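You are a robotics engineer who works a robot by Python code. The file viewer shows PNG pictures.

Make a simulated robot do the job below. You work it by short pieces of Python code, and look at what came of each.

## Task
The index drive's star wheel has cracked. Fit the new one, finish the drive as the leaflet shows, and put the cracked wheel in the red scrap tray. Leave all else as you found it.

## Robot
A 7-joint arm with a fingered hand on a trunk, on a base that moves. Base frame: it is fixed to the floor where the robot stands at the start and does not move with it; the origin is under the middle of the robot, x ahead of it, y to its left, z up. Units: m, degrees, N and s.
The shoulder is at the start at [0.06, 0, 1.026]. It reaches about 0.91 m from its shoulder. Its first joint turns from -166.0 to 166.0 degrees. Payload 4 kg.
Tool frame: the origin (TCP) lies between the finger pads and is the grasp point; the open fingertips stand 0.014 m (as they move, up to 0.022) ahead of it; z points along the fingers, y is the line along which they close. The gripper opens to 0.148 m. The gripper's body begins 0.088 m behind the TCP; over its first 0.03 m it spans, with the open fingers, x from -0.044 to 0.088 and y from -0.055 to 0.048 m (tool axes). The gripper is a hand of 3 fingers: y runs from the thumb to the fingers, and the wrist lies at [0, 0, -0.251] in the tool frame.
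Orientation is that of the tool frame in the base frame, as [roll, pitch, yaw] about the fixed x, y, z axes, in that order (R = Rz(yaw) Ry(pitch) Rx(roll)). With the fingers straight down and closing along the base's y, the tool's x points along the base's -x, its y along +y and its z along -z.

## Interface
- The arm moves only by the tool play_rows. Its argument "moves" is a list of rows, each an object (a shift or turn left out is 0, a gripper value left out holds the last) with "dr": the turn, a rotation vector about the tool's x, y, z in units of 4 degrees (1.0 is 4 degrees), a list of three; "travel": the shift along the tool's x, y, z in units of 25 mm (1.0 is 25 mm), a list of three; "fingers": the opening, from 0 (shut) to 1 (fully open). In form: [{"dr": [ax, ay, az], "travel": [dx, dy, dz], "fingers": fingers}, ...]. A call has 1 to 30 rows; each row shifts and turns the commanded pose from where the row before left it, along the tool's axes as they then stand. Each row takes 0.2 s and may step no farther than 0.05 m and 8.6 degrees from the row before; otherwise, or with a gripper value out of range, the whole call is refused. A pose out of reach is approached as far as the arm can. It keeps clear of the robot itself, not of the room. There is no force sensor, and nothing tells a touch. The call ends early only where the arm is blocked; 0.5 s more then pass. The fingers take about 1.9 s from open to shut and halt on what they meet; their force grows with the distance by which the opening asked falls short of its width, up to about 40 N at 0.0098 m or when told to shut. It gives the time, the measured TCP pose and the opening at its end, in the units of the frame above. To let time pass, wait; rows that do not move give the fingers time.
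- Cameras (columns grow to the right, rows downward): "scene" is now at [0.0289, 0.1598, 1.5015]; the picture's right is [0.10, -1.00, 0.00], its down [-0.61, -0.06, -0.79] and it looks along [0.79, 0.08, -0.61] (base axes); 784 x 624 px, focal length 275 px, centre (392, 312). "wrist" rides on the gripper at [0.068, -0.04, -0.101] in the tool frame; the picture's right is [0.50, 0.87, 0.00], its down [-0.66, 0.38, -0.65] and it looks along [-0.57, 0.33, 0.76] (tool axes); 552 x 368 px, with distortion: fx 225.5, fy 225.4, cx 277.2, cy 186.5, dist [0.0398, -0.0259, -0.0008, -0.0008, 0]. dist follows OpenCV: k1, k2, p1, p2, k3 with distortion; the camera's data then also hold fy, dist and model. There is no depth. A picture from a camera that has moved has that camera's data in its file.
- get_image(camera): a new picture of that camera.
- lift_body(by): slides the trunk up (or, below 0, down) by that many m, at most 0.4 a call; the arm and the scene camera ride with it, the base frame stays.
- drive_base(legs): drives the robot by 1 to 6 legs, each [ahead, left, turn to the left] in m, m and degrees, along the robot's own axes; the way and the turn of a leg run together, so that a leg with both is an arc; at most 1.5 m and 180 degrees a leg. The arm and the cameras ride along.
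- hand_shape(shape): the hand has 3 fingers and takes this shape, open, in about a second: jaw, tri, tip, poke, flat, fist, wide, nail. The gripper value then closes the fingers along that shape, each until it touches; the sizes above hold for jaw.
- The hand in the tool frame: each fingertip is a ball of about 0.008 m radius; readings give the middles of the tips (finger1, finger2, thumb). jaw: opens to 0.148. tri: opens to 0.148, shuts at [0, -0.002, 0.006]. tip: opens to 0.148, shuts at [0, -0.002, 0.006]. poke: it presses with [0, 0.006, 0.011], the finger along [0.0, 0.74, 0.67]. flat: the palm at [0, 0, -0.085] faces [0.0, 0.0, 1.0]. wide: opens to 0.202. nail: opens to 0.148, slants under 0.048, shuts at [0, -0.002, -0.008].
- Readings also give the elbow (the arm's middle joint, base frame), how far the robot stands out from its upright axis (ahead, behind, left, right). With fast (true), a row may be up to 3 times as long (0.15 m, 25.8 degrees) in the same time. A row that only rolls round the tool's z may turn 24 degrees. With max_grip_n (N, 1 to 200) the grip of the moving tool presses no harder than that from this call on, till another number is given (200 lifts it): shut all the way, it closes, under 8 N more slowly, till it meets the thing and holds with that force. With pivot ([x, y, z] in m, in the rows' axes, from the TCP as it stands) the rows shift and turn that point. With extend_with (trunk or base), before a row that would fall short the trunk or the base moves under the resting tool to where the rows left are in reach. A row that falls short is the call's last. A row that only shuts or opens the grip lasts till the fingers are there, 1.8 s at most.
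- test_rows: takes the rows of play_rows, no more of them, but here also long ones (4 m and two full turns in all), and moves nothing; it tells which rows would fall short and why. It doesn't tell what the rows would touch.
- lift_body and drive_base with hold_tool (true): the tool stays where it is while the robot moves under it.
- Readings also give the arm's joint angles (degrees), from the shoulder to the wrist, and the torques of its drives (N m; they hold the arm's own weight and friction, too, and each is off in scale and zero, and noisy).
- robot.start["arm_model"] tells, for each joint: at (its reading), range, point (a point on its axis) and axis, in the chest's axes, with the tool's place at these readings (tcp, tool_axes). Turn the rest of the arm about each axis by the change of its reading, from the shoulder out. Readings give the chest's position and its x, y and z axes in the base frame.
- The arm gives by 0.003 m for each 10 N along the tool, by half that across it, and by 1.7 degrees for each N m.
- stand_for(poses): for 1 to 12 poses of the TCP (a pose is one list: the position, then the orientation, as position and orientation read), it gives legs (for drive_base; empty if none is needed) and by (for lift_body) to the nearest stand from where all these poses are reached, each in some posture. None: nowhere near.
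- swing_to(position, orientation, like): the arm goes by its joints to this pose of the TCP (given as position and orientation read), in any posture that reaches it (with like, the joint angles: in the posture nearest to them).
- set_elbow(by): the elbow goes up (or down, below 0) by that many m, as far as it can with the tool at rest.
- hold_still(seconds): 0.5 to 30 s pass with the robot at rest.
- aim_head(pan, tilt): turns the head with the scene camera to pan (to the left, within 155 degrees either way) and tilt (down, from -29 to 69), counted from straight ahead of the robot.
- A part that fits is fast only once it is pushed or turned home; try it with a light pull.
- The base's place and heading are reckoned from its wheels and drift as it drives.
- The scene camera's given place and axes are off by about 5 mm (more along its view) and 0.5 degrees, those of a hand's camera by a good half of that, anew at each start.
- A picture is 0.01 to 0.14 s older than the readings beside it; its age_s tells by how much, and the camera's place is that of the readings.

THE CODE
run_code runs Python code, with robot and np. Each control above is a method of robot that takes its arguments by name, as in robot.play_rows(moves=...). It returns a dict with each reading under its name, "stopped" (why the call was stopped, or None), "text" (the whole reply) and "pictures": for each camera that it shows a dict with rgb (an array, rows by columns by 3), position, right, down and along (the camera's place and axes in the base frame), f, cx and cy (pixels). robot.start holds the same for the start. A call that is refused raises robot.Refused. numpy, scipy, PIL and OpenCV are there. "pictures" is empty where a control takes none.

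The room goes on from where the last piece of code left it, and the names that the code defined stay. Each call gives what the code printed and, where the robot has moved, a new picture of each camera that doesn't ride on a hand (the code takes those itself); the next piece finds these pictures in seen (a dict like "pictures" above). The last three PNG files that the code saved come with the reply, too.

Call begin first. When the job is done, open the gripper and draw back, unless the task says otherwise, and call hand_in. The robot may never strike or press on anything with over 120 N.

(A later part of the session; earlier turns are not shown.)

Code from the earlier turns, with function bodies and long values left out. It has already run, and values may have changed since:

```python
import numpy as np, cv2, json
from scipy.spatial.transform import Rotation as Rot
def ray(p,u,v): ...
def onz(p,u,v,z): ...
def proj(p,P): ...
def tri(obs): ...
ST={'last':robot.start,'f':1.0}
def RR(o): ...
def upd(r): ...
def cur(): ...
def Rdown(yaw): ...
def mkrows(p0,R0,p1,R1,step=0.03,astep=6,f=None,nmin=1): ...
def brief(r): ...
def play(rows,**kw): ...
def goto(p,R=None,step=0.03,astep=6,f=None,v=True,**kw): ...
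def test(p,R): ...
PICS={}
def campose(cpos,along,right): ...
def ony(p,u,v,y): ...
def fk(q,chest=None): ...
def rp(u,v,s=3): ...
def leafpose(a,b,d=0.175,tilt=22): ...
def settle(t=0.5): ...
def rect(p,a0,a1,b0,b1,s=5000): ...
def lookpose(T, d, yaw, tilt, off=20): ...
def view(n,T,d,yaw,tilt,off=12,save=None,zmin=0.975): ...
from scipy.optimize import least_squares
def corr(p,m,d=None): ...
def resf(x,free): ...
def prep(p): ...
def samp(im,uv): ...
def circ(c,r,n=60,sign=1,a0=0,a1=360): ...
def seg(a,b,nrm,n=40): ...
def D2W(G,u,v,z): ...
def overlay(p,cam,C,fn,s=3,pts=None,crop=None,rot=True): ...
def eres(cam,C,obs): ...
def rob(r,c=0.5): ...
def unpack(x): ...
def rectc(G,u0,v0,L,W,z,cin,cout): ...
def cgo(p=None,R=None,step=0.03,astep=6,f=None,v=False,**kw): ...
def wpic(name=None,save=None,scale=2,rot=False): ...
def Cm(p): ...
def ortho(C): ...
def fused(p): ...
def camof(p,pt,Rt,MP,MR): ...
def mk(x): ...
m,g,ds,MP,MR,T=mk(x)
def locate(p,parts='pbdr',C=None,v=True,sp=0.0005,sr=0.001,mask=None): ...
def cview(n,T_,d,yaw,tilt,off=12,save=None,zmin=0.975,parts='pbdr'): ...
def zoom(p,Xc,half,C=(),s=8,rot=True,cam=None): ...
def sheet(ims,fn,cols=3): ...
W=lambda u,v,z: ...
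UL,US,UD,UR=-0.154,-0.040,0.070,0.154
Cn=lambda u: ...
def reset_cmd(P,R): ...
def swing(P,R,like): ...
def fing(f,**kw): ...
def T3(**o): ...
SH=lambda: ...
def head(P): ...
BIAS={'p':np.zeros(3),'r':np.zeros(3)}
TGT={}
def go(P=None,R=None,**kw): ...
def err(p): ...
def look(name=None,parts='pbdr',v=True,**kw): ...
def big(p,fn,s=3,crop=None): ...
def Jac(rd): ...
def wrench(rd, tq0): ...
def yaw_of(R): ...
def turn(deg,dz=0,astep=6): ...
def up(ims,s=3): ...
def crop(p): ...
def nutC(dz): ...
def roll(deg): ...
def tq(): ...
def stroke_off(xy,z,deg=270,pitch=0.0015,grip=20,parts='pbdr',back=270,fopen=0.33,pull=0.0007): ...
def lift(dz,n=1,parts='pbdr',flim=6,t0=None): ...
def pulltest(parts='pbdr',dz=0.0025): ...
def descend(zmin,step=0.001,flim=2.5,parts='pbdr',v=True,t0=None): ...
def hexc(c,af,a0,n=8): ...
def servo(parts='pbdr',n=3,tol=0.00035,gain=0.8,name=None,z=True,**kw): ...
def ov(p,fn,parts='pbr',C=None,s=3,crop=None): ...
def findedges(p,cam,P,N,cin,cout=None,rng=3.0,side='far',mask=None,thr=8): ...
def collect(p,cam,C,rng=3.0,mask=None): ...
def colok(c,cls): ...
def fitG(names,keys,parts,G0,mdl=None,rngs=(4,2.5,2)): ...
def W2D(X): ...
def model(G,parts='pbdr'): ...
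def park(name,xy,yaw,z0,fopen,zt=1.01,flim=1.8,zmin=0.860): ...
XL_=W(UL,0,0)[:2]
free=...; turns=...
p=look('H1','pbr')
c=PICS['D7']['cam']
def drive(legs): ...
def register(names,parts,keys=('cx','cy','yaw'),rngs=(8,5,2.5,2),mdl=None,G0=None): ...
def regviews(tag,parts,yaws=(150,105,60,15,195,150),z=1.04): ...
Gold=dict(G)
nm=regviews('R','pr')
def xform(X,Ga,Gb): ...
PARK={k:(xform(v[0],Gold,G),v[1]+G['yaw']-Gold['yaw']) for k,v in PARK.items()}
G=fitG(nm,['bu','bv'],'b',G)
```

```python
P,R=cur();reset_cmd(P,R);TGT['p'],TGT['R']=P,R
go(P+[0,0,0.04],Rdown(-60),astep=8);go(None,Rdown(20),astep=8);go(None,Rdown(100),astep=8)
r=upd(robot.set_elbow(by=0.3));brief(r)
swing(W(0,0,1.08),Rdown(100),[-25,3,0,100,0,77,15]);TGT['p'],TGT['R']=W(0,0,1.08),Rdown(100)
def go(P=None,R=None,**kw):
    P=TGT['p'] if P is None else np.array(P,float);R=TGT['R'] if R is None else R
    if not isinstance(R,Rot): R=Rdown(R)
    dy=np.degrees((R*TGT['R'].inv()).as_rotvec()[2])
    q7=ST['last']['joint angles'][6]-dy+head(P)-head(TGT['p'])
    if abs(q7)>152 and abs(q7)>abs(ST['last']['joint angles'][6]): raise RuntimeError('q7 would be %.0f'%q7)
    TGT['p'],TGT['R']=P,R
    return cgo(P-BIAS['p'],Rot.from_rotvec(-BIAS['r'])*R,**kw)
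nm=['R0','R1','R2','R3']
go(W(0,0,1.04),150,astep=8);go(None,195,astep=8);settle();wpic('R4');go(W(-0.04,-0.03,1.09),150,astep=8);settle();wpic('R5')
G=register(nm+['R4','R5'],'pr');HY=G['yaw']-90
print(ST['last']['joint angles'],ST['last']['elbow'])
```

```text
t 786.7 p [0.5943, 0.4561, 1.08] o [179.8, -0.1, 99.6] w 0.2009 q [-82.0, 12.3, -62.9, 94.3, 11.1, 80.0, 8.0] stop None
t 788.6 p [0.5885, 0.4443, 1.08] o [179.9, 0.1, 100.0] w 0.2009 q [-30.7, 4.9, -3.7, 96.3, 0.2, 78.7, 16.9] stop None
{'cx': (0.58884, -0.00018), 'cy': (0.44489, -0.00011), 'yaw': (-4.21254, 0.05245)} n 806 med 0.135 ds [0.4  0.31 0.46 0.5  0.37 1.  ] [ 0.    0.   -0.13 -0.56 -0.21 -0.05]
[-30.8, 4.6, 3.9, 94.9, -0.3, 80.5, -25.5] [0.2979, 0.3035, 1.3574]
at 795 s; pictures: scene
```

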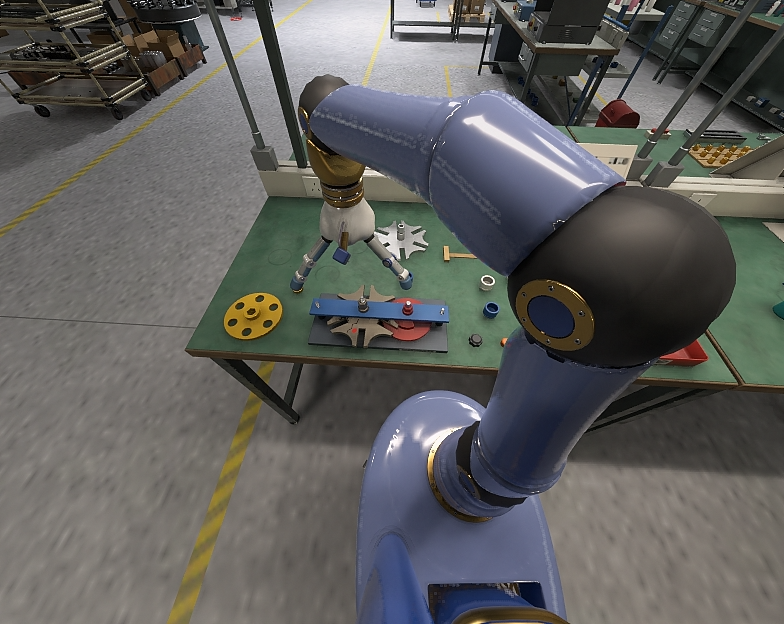

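```python
_colok2=colok
def colok(c,cls):
    r,g,b=c[...,0],c[...,1],c[...,2];mx=c.max(-1);mn=c.min(-1)
    if cls=='tan': return (r>=g)&(g>b)&(r-b>0.12*r)&(r-b<0.42*r)&(r-g<0.2*r)&(r>70)
    if cls=='silver': return (mx-mn<0.1*mx)&(mx>105)
    if cls=='orange': return (r>g*1.35)&(g>b*1.3)
    if cls=='brass': return (r>b*1.5)&(g>b*1.3)&(r>=g*0.95)
    if cls=='any': return np.ones(r.shape,bool)
    return _colok2(c,cls)
def starL(S,cls,cout=None):
    C=[]
    for k in range(6):
        a=np.radians(60*k);e=np.array([np.cos(a),np.sin(a),0]);t=np.array([-e[1],e[0],0])
        for s in(1,-1): C.append((*seg(e*(S['ri']+0.002)+s*t*S['sw'],e*(S['ro']-0.002)+s*t*S['sw'],-s*t,18),cls,cout))
        C.append((*seg(e*S['ri']-t*0.005,e*S['ri']+t*0.005,e,5),cls,cout))
        b=a+np.radians(30);c=np.array([np.cos(b),np.sin(b),0])*S['cd']
        C.append((*circ(c,S['cr'],24,-1,np.degrees(b)+180-45,np.degrees(b)+180+47),cls,cout))
    return C
def place(C,p,R): return [(R.apply(c[0])+p,R.apply(c[1]))+tuple(c[2:]) for c in C]
def Rz(d): return Rot.from_euler('z',d,degrees=True)
SG=dict(ri=0.044,ro=0.095,sw=0.0075,cd=0.11,cr=0.039,su=US,sv=0.0,sz=0.892,sa=0.0)
def oldstar(S,parts=None): return place(starL(S,'tan'),W(S['su'],S['sv'],S['sz']),Rz(G['yaw']+S['sa']*1e3))
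overlay(PICS['R0'],PICS['R0']['cam'],oldstar(SG),'a.png')
nm=['H0','H1','R0','R1','R2','R3','R4','R5']
SG=fitG(nm,['ri','sw','cd','cr','su','sv','sz','sa'],None,SG,oldstar,rngs=(6,4,2.5,2))
overlay(PICS['R1'],PICS['R1']['cam'],oldstar(SG),'b.png')
```

```text
{'ri': (np.float64(0.04568), np.float64(0.08)), 'sw': (np.float64(0.00894), np.float64(0.03)), 'cd': (np.float64(0.11034), np.float64(0.26)), 'cr': (np.float64(0.03749), np.float64(0.23)), 'su': (np.float64(-0.04017), np.float64(0.02)), 'sv': (np.float64(5e-05), np.float64(0.03)), 'sz': (np.float64(0.89234), np.float64(0.12)), 'sa': (np.float64(0.00098), np.float64(0.02))} n 1003 med 0.15487801265448012
at 795 s; pictures: a.png, b.png
```

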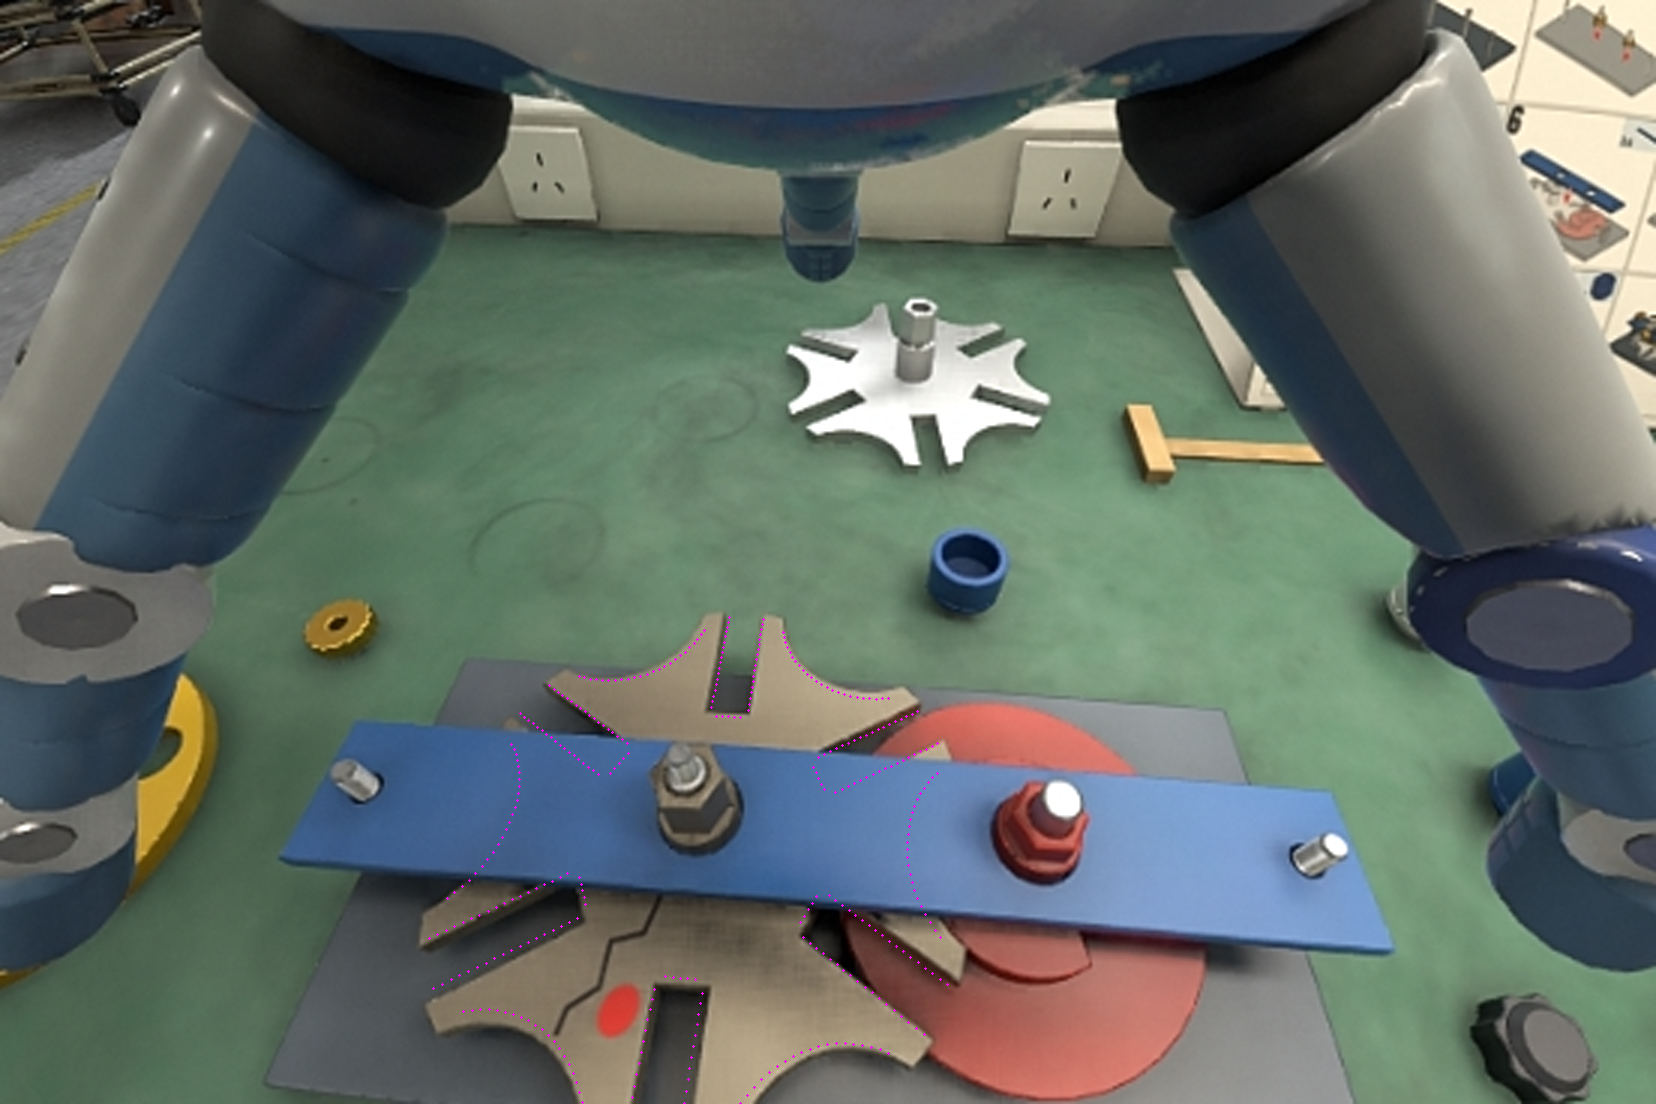

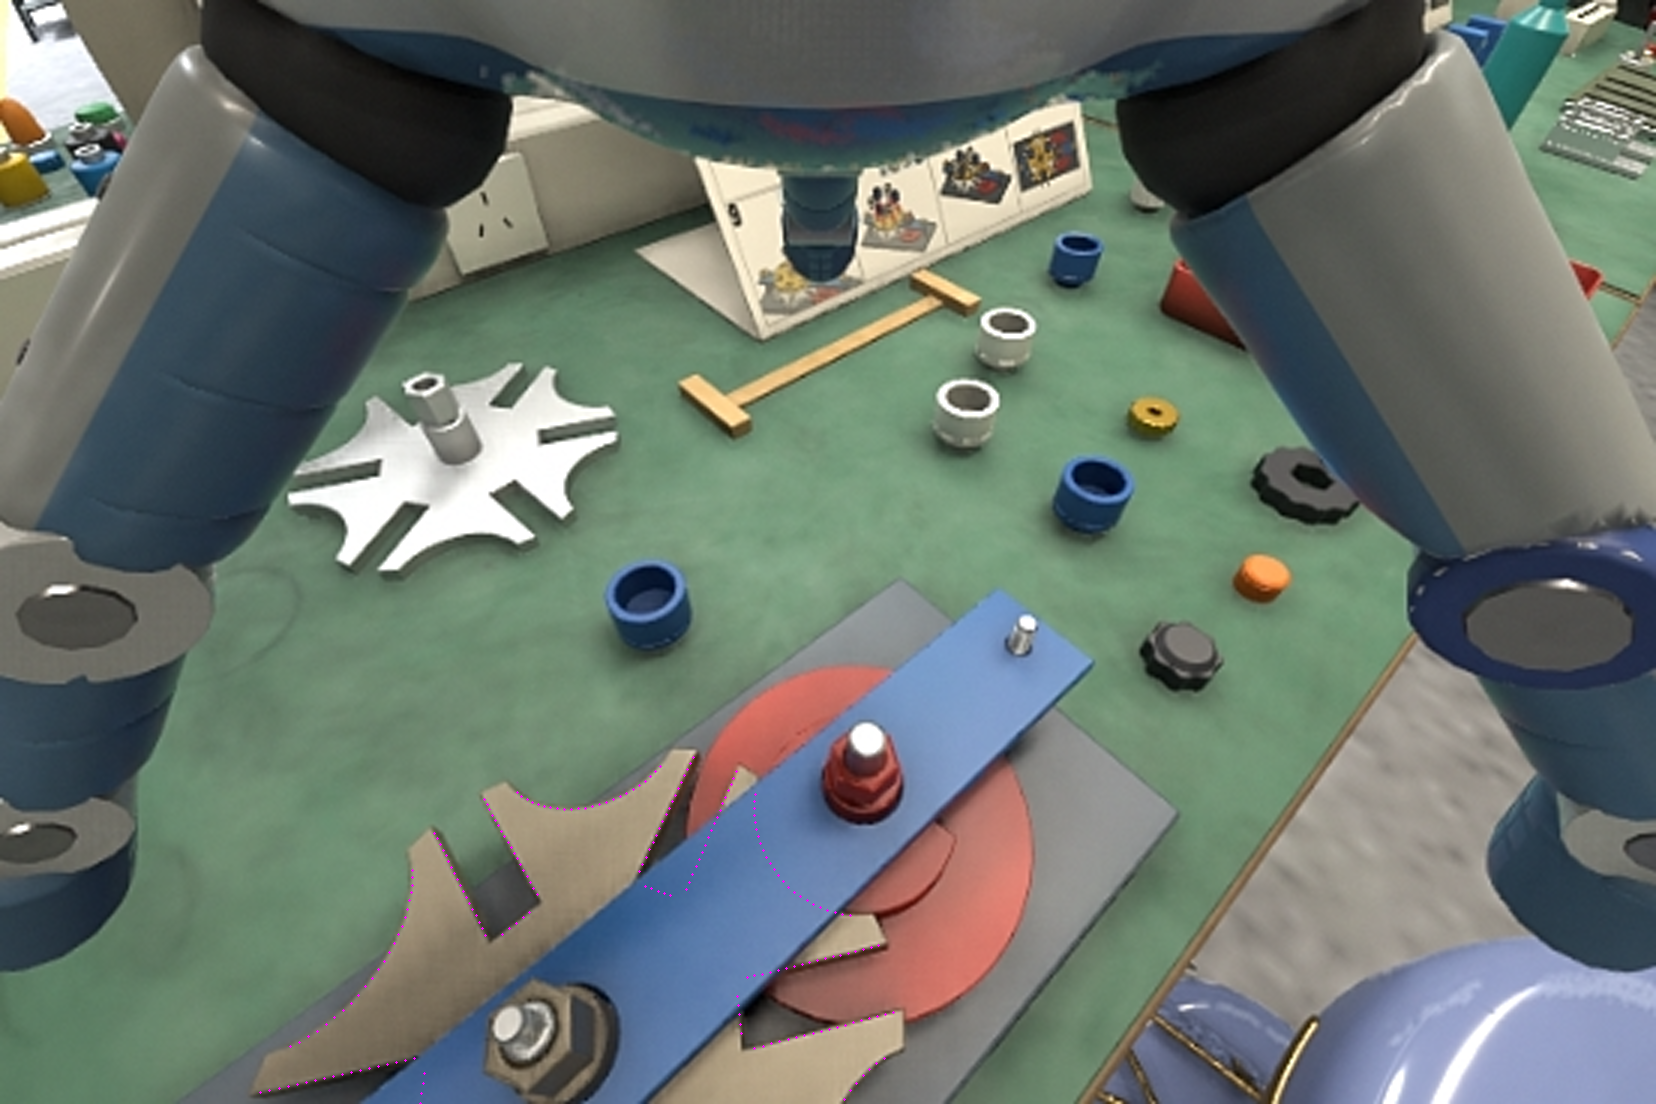

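```python
def fitbody(items,CL,p0,R0,sp=(0.01,0.01,0.01),sr=(0.05,0.05,0.2),rngs=(6,4,2.5,2),v=True,masks=None):
    # items: list of (picture, camera); returns pose of body whose local curves are CL
    x=np.zeros(6);pose=lambda x:(np.array(p0)+x[:3]*1e-3,Rot.from_rotvec(x[3:]*1e-3)*R0)
    for rng in rngs:
        C=place(CL,*pose(x));obs=[collect(p,c,C,rng,None if masks is None else masks[i]) for i,(p,c) in enumerate(items)]
        def f(x):
            C=place(CL,*pose(x))
            return np.concatenate([x[:3]*1e-3/np.array(sp),x[3:]*1e-3/np.array(sr)]+[rob(eres(c,C,o),0.5 if rng<3 else 1.5)/0.4 for (p,c),o in zip(items,obs)])
        s=least_squares(f,x,max_nfev=12);x=s.x
    sd=np.sqrt(np.diag(np.linalg.inv(s.jac.T@s.jac)));P,R=pose(x)
    ST['fobs']=obs
    if v: print('body',P.round(5),'rpy',R.as_euler('xyz',degrees=True).round(2),'n',len(s.fun)-6,'med',np.round(np.median(np.abs(s.fun[6:]))*0.4,2) if len(s.fun)>6 else None,'sd',sd[:3].round(2),np.degrees(sd[3:]*1e-3).round(2))
    return P,R
NEW=starL(SG,'silver','green')
its=lambda *ns:[(PICS[n],PICS[n]['cam']) for n in ns]
NSp,NSR=fitbody(its('R0','R1','H0','G0','R2','R5'),NEW,[0.916,0.381,0.858],Rz(0),sr=(1e-4,1e-4,0.2))
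r=upd(robot.hand_shape(shape='tri'))
go([0.66,0.40,1.06],150,f=0.3)
P0,R0=cur()
r=upd(robot.lift_body(by=0.10,hold_tool=True));print(r['text'])
settle();P,R=cur();reset_cmd(P,R);BIAS['p']=np.zeros(3);BIAS['r']=np.zeros(3);TGT['p'],TGT['R']=P,R
hs=head(NSp);tiltR=lambda t,h,yaw:Rot.from_rotvec(np.radians(-t)*np.array([-np.sin(np.radians(h)),np.cos(np.radians(h)),0]))*Rdown(yaw)
Rg=tiltR(12,hs,150+yaw_of(NSR));print(Rg.apply([0,0,1]))
Pg=np.array([NSp[0],NSp[1],0.898])-Rg.apply([0,0,0.0075])
print(test(Pg+[0,0,0.06],Rg)[:200],test(Pg,Rg)[:200])
```

```text
body [0.917  0.3806 0.8586] rpy [-0.    0.    3.17] n 759 med 0.12 sd [0.17 0.06 0.14] [0.01 0.01 0.04]
time: 799.2
position: [0.6591, 0.3992, 1.0583]
orientation: [-179.9, -0.1, 150.0]
grip_width: 0.0434
shape: tri
fingertips: [[0.0265, 0.0142, 0.0068], [-0.0254, 0.0157, 0.0056], [-0.0001, -0.0298, 0.006]]
joint angles: [-17.7, 17.7, -0.2, 100.8, 0.1, 61.6, -42.8]
joint torques: [-0.28, -13.31, 0.15, -6.41, -0.02, 0.09, -0.01]
elbow: [0.3724, 0.3073, 1.4314]
trunk travel left (down, up): [-0.56, 0.03]
robot x, y, heading: [0.1781, 0.2656, -0.3]
stands out: [0.547, 0.342, 0.329, 0.305]
chest position: [0.1823, 0.2679, 1.1219]
chest axes: [[1.0, -0.0021, 0.0], [0.0021, 1.0, -0.0001], [0.0, 0.0001, 1.0]]
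head pan, tilt: [0.0, 55.0]
[ 0.2051  0.0343 -0.9781]
every row is in reach
fingertips at the last pose, as now bent (base frame): [[0.901, 0.406, 0.959], [0.947, 0.382, 0.967], [0.904, 0.354, 0.957]] every row is in reach
fingertips at the last pose, as now bent (base frame): [[0.901, 0.406, 0.899], [0.947, 0.382, 0.907], [0.904, 0.354, 0.897]]
at 800 s; pictures: scene
```

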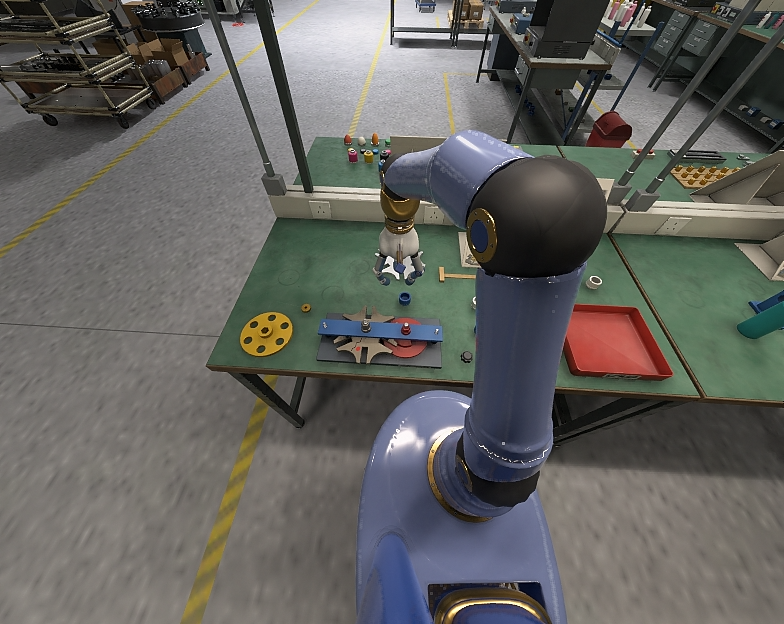

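```python
CN=place(NEW,NSp,NSR)
go(Pg+[0,0,0.06],Rg,step=0.025,f=0.3);p=servo(None,n=3,C=CN)
go(Pg+[0,0,0.025],step=0.01);p=servo(None,n=2,C=CN)
go(Pg,step=0.006);p=servo(None,n=3,C=CN,name='ns0');ST['t0']=tq();print(ST['last']['joint angles'])
ov(p,'a.png',C=CN)
```

```text
look n 141 err mm [0.19 0.08 1.75] deg [ 0.3  -0.16  0.18] w 0.0434 tq [-0.1, -22.32, 0.39, -6.51, -0.06, -0.26, -0.01]
look n 137 err mm [0.43 0.19 0.35] deg [ 0.29 -0.14  0.2 ] w 0.0434 tq [-0.25, -21.99, 0.37, -6.73, -0.03, -0.19, 0.03]
look n 138 err mm [-0.49  0.35  0.04] deg [-0.27 -0.15 -0.32] w 0.0434 tq [-0.05, -21.85, 0.27, -6.73, -0.05, -0.16, 0.01]
look n 105 err mm [-0.89 -0.33 -0.68] deg [-0.3  -0.16 -0.33] w 0.0434 tq [-0.52, -21.84, 0.45, -6.78, -0.05, -0.21, 0.0]
look n 106 err mm [ 0.24 -0.24 -0.04] deg [-0.28 -0.17 -0.35] w 0.0434 tq [-0.21, -22.15, 0.24, -6.69, -0.01, -0.19, 0.01]
look n 119 err mm [0.73 0.02 0.27] deg [-0.22 -0.16 -0.32] w 0.0434 tq [-0.11, -22.36, 0.25, -6.58, -0.06, -0.18, -0.01]
look n 119 err mm [-0.09  0.26  0.02] deg [-0.26 -0.14  0.18] w 0.0434 tq [-0.22, -21.97, 0.28, -6.71, -0.05, -0.18, 0.02]
look n 119 err mm [ 0.1  -0.44  0.12] deg [0.26 0.33 0.16] w 0.0434 tq [-0.14, -22.29, 0.23, -6.67, -0.06, -0.16, -0.01]
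[-9.0, 64.1, 1.1, 47.5, -0.7, 56.7, -53.7]
at 811 s; pictures: scene, a.png
```

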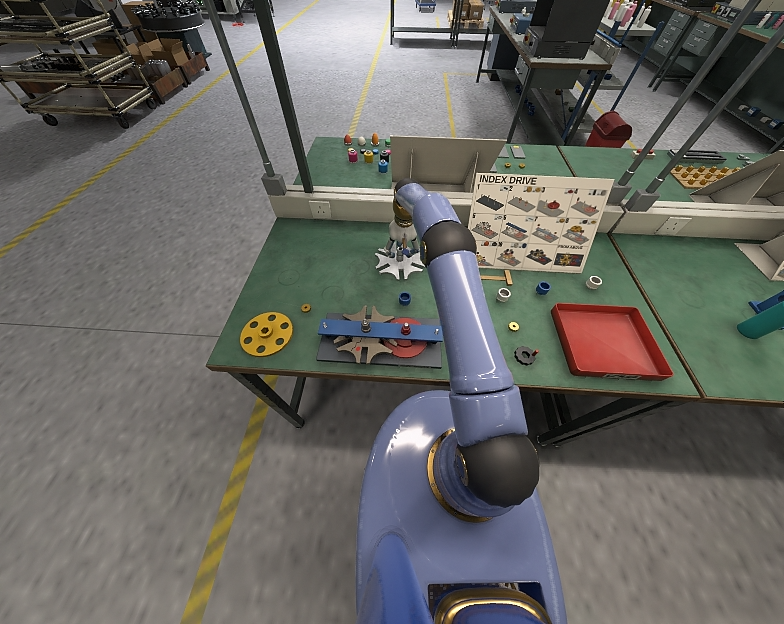

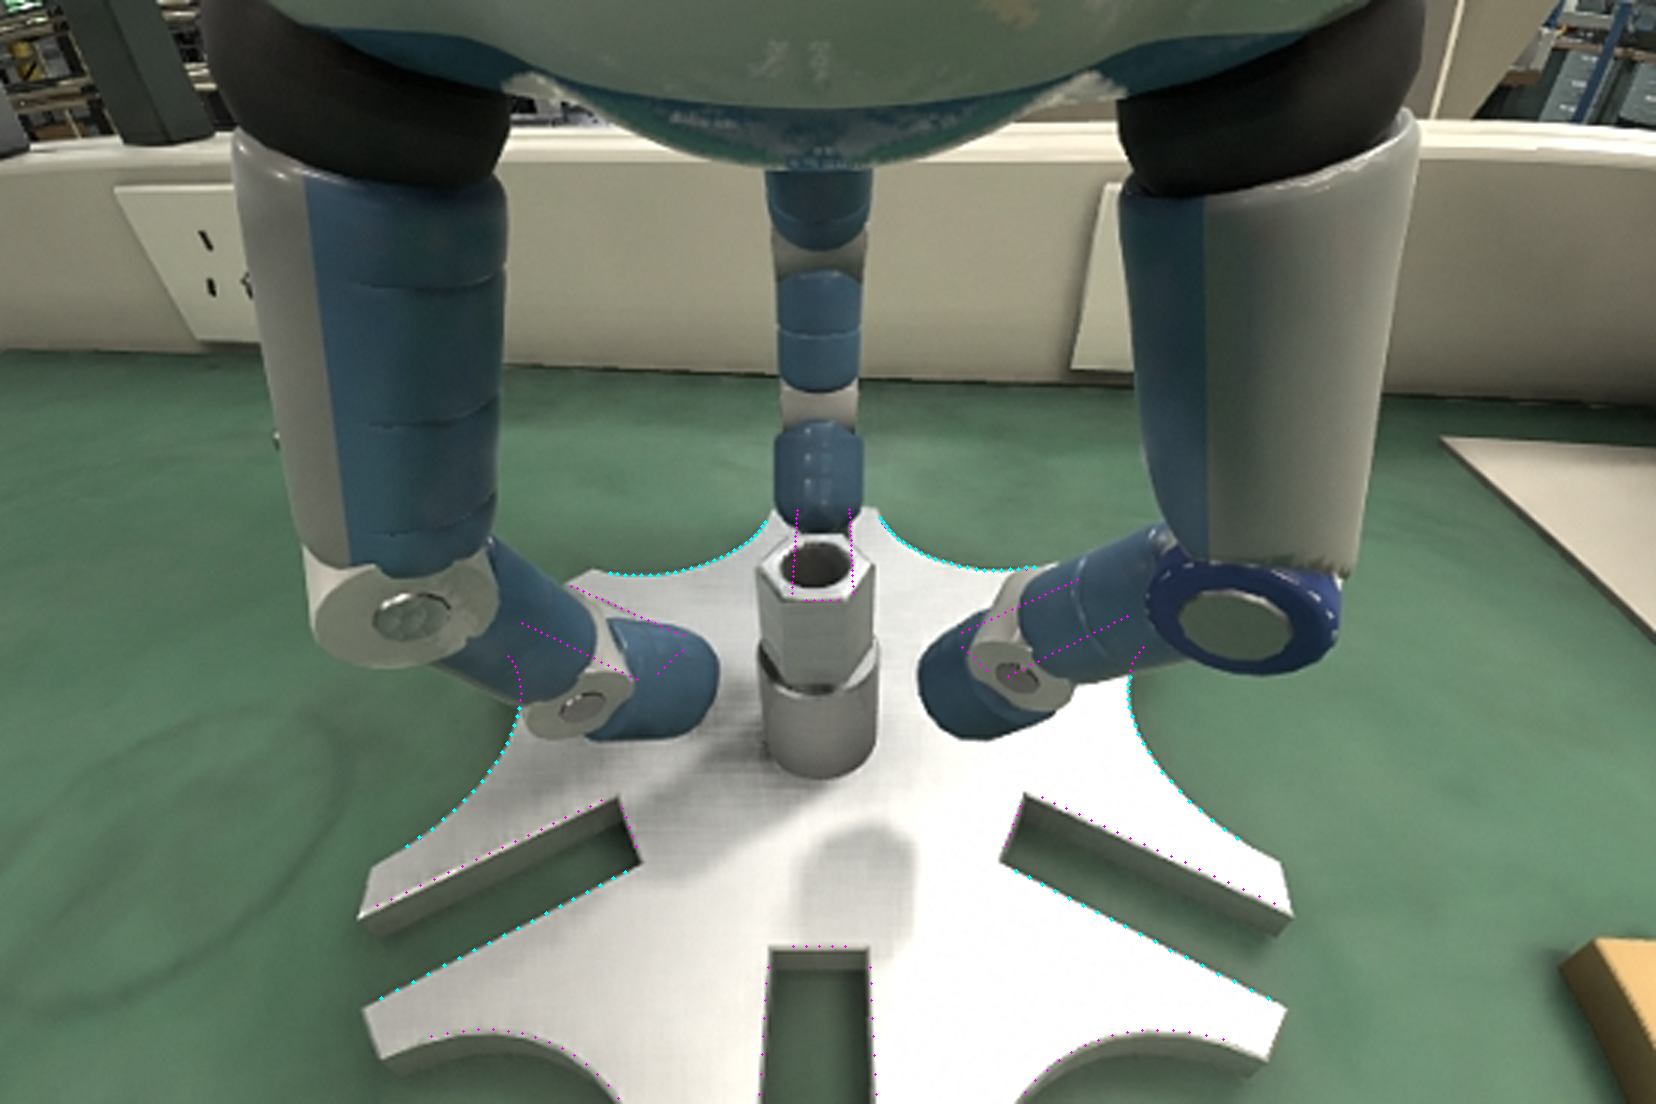

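```python
for t in(0,3,5,7):
    R_=tiltR(t,hs,150+yaw_of(NSR));P_=np.array([NSp[0],NSp[1],0.898])-R_.apply([0,0,0.0075])
    print(t,test(P_,R_)[:150])
p_,R_,pts=fk(ST['last']['joint angles']);print(np.linalg.norm(pts[3]-pts[1]),np.linalg.norm(pts[5]-pts[3]),np.linalg.norm(pts[5]-pts[1]),pts[1],pts[3],pts[5])
```

```text
0 would fall short: row 1 (row 1: the arm is stretched; short by 0.002 m and 4.0 degrees; no clear posture reaches the last pose from here; it does with
3 every row is in reach
fingertips at the last pose, as now bent (base frame): [[0.9, 0.407, 0.899], [0.947, 0.383, 0.901], [0.903, 0.355, 0.899]]
5 every row is in reach
fingertips at the last pose, as now bent (base frame): [[0.9, 0.407, 0.899], [0.947, 0.383, 0.902], [0.903, 0.355, 0.898]]
7 every row is in reach
fingertips at the last pose, as now bent (base frame): [[0.9, 0.407, 0.898], [0.946, 0.383, 0.903], [0.903, 0.355, 0.898]]
0.33859594282389255 0.32538236680032867 0.6334865024562908 [0.2424 0.2677 1.1221] [0.5573 0.3177 1.2362] [0.8669 0.3702 1.151 ]
at 811 s; pictures: scene
```

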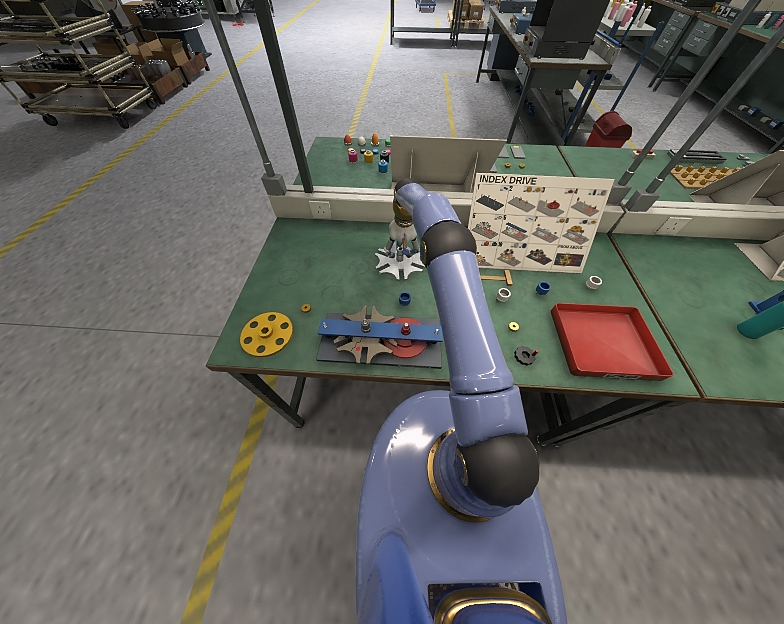

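```python
Rg=tiltR(8,hs,150+yaw_of(NSR));Pg=np.array([NSp[0],NSp[1],0.899])-Rg.apply([0,0,0.0075])
go(Pg,Rg,astep=2);p=servo(None,n=3,C=CN);ST['t0']=tq()
fing(0,max_grip_n=30);p=look('ns1',None,C=CN);print(wrench(ST['last'],ST['t0']),ST['last']['fingertips'])
def toolcam(p): return camof(p,np.zeros(3),Rot.identity(),MP,MR)
def inhand(p,CL,p0,R0,**kw): return fitbody([(p,toolcam(p))],CL,p0,R0,**kw)
Pt,Rt=p['T'];hp,hR=Rt.inv().apply(NSp-Pt),Rt.inv()*NSR
hp,hR=inhand(p,NEW,hp,hR)
for k in range(4):
    go(TGT['p']+[-0.001,0,0.003]);p=look(None,'',C=[],v=False);print(wrench(ST['last'],ST['t0']))
hp,hR=inhand(p,NEW,hp,hR);print('world tilt',(p['T'][1]*hR).as_euler('xyz',degrees=True))
big(p,'a.png',2)
```

```text
look n 117 err mm [-0.12 -0.12  0.34] deg [0.19 0.28 0.18] w 0.0434 tq [-0.14, -23.17, 0.31, -6.48, -0.04, -0.16, 0.02]
look n 117 err mm [ 0.04  0.05 -0.04] deg [0.18 0.25 0.18] w 0.0434 tq [-0.19, -22.91, 0.25, -6.46, -0.06, -0.13, 0.04]
look n 115 err mm [-0.12 -1.06 -0.66] deg [ 0.21 -0.07  0.  ] w 0.0139 tq [-0.53, -24.69, 0.58, -7.68, 0.08, -0.36, 0.01]
[0.5085 0.6669 2.591  0.0259] [[0.0127, 0.0081, 0.0057], [-0.0122, 0.0076, 0.0057], [0.0005, -0.014, 0.0054]]
body [ 0.0049 -0.0024  0.0468] rpy [178.94  -8.17 149.98] n 116 med 0.06 sd [0.09 0.08 0.11] [0.14 0.1  0.04]
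[0.009  0.0575 4.9573 0.0447]
[0.0375 0.0509 5.3123 0.0644]
[0.1473 0.1166 4.9903 0.0129]
[0.0482 0.0808 5.3344 0.0273]
body [ 0.004  -0.0014  0.0471] rpy [179.84  -6.22 150.24] n 113 med 0.07 sd [0.08 0.1  0.1 ] [0.14 0.11 0.04]
world tilt [ 0.8423 -1.7673  3.0253]
at 820 s; pictures: scene, a.png
```

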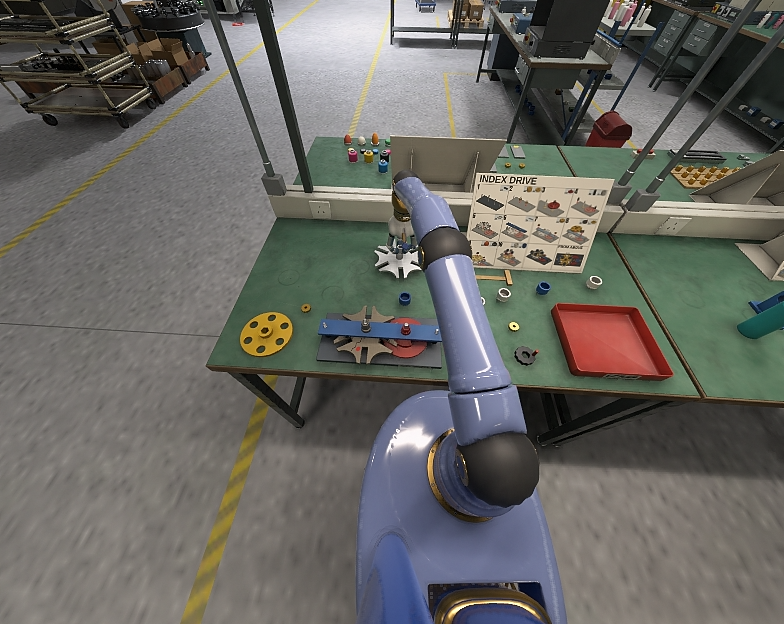

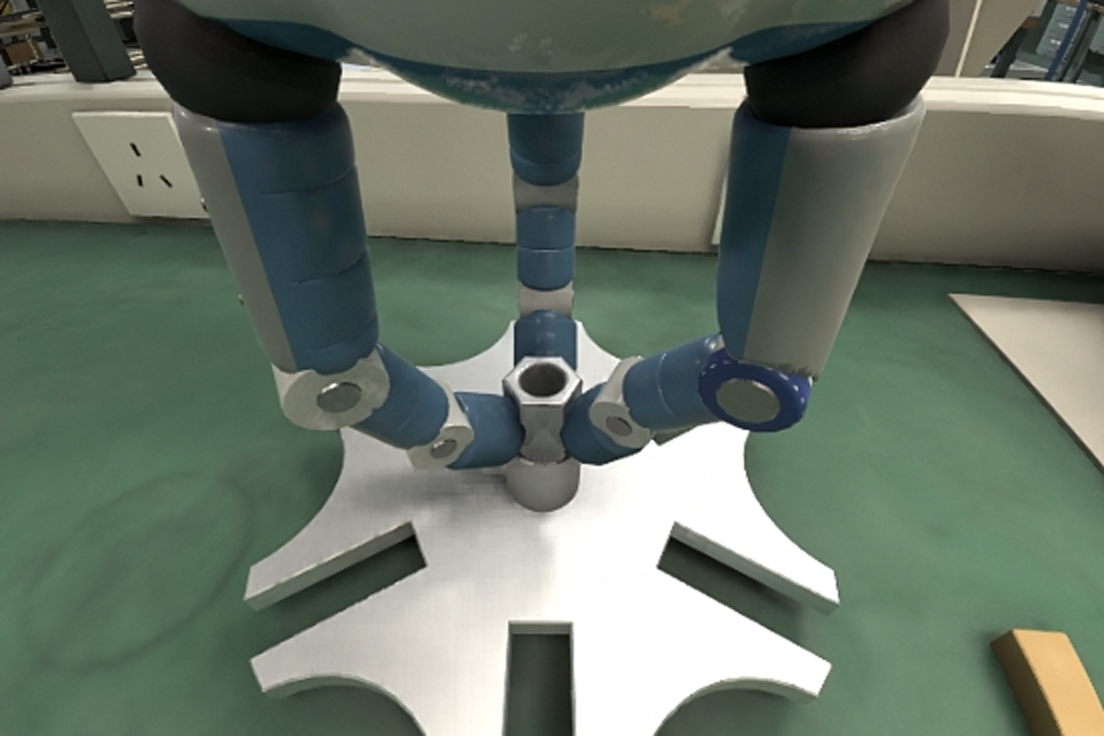

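```python
def gobody(bp,bR,hp,hR,**kw):
    Rt=bR*hR.inv();return go(np.array(bp)-Rt.apply(hp),Rt,**kw)
gobody([0.895,0.385,0.92],Rz(3),hp,hR,step=0.012,astep=1)
gobody([0.80,0.53,0.92],Rz(3),hp,hR,step=0.015)
p=look(None,'',C=[],v=False);hp,hR=inhand(p,NEW,hp,hR)
gobody([0.80,0.53,0.872],Rz(3),hp,hR,step=0.01,astep=1)
p=look(None,'',C=[],v=False);hp,hR=inhand(p,NEW,hp,hR)
gobody([0.80,0.53,0.866],Rz(3),hp,hR,step=0.003,astep=1)
hit,p,w=descend(TGT['p'][2]-0.014,step=0.0015,parts='p',flim=5.5)
if hit:
    fing(0.3);p=look('nspark','p');go(TGT['p']+[0,0,0.05],step=0.008);p=look('nspark2','p');big(p,'a.png',2)
```

```text
body [ 0.0041 -0.0006  0.0471] rpy [-178.91   -5.82  150.68] n 118 med 0.06 sd [0.07 0.09 0.1 ] [0.12 0.11 0.04]
body [ 0.0042 -0.0004  0.0471] rpy [-178.43   -5.41  150.15] n 99 med 0.07 sd [0.08 0.1  0.11] [0.14 0.13 0.05]
  z 0.9118 true 0.9112 F [ 0.09 -0.02 -0.04  0.  ] err [ 0.53  0.04 -0.56]
  z 0.9103 true 0.9101 F [-0.06 -0.02  0.23 -0.  ] err [ 1.31 -0.41 -0.13]
  z 0.9088 true 0.9074 F [-0.14 -0.13  0.42  0.01] err [ 1.95 -0.86 -1.35]
  z 0.9073 true 0.9059 F [-0.14 -0.17 -0.    0.02] err [ 2.5   0.44 -1.4 ]
  z 0.9058 true 0.9051 F [-0.93  0.27 -2.99  0.05] err [ 1.68  0.41 -0.62]
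  z 0.9043 true 0.9048 F [ 0.24 -1.09 -7.99  0.03] err [1.69 0.12 0.49]
look n 0 err mm [ 0.67 -0.48 -1.83] deg [ 0.33  0.06 -0.17] w 0.0457 tq [-0.07, -20.61, 0.14, -6.23, -0.04, -0.05, 0.04]
look n 0 err mm [ 1.07 -0.03  0.12] deg [ 0.27  0.05 -0.17] w 0.0457 tq [-0.22, -20.42, 0.15, -6.35, -0.07, -0.08, 0.01]
at 840 s; pictures: scene, a.png
```

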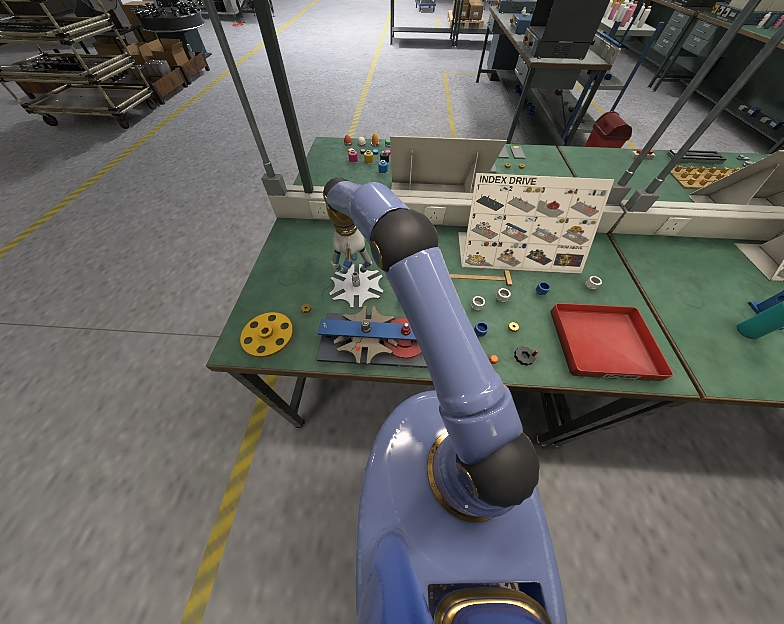

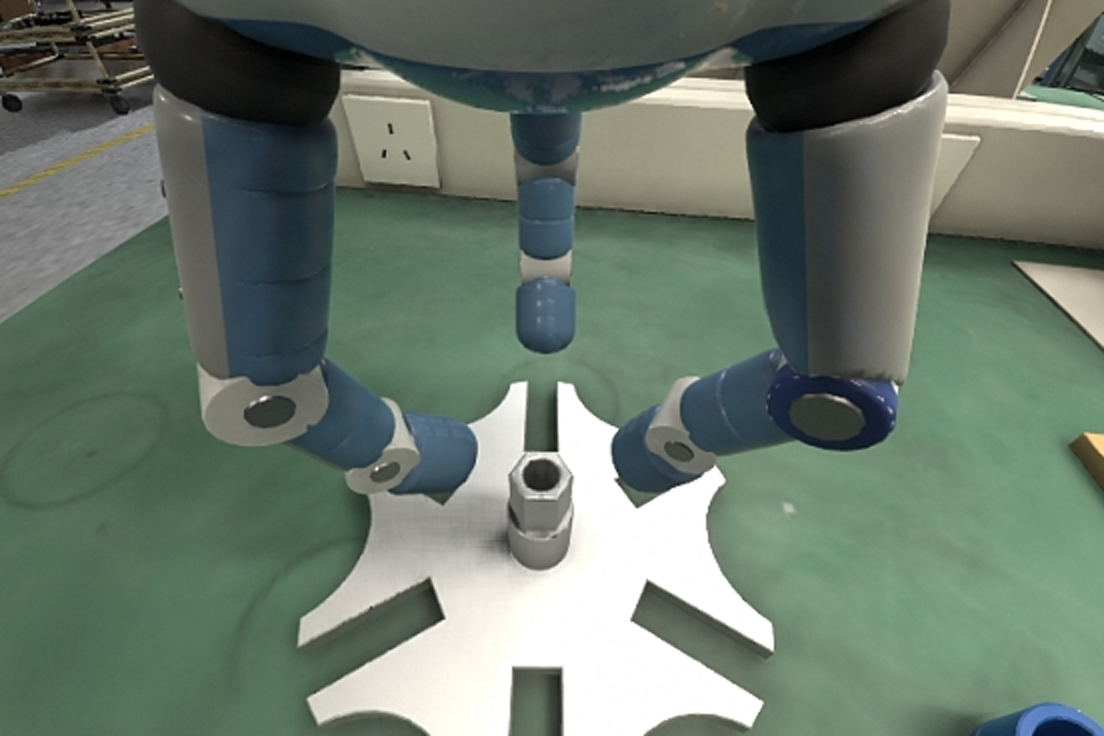

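```python
go(TGT['p']+[0,0,0.06],step=0.02)
YB=G['yaw']+90
go(W(0,0.0104,1.02),YB,step=0.03,f=0.64,astep=8);p=servo('pbr',n=3)
go(W(0,0.0104,0.95),step=0.012);p=servo('pbr',n=2);big(p,'a.png',2)
go(W(0,0.0104,0.9165),step=0.006);p=servo('pbr',n=3,name='bg0');ST['t0']=tq();ov(p,'b.png')
print(ST['last']['fingertips'])
```

```text
look n 197 err mm [ 0.68  0.1  -1.3 ] deg [-0.    0.05 -0.12] w 0.0933 tq [-0.19, -11.1, -0.21, -6.06, 0.01, 0.05, 0.0]
look n 202 err mm [-0.12  0.38 -0.55] deg [-0.04  0.09 -0.12] w 0.0933 tq [-0.1, -11.22, -0.3, -5.7, -0.04, 0.0, 0.0]
look n 202 err mm [-0.12  0.36 -0.56] deg [-0.04  0.09 -0.12] w 0.0933 tq [-0.12, -11.5, -0.28, -5.64, -0.01, 0.01, 0.01]
look n 145 err mm [ 0.16 -1.2  -0.59] deg [ 0.04  0.1  -0.13] w 0.0933 tq [-0.37, -12.92, -0.3, -5.02, -0.01, 0.01, 0.01]
look n 149 err mm [0.21 0.18 0.26] deg [ 0.02  0.09 -0.13] w 0.0933 tq [0.02, -12.76, -0.46, -5.01, 0.01, 0.02, 0.02]
look n 115 err mm [-0.07  0.31  0.12] deg [ 0.03  0.16 -0.18] w 0.0933 tq [-0.24, -13.74, -0.36, -4.65, -0.02, 0.0, 0.01]
[[0.0474, 0.0281, 0.0063], [-0.0488, 0.0279, 0.0064], [-0.0002, -0.0549, 0.0062]]
at 851 s; pictures: scene, a.png, b.png
```

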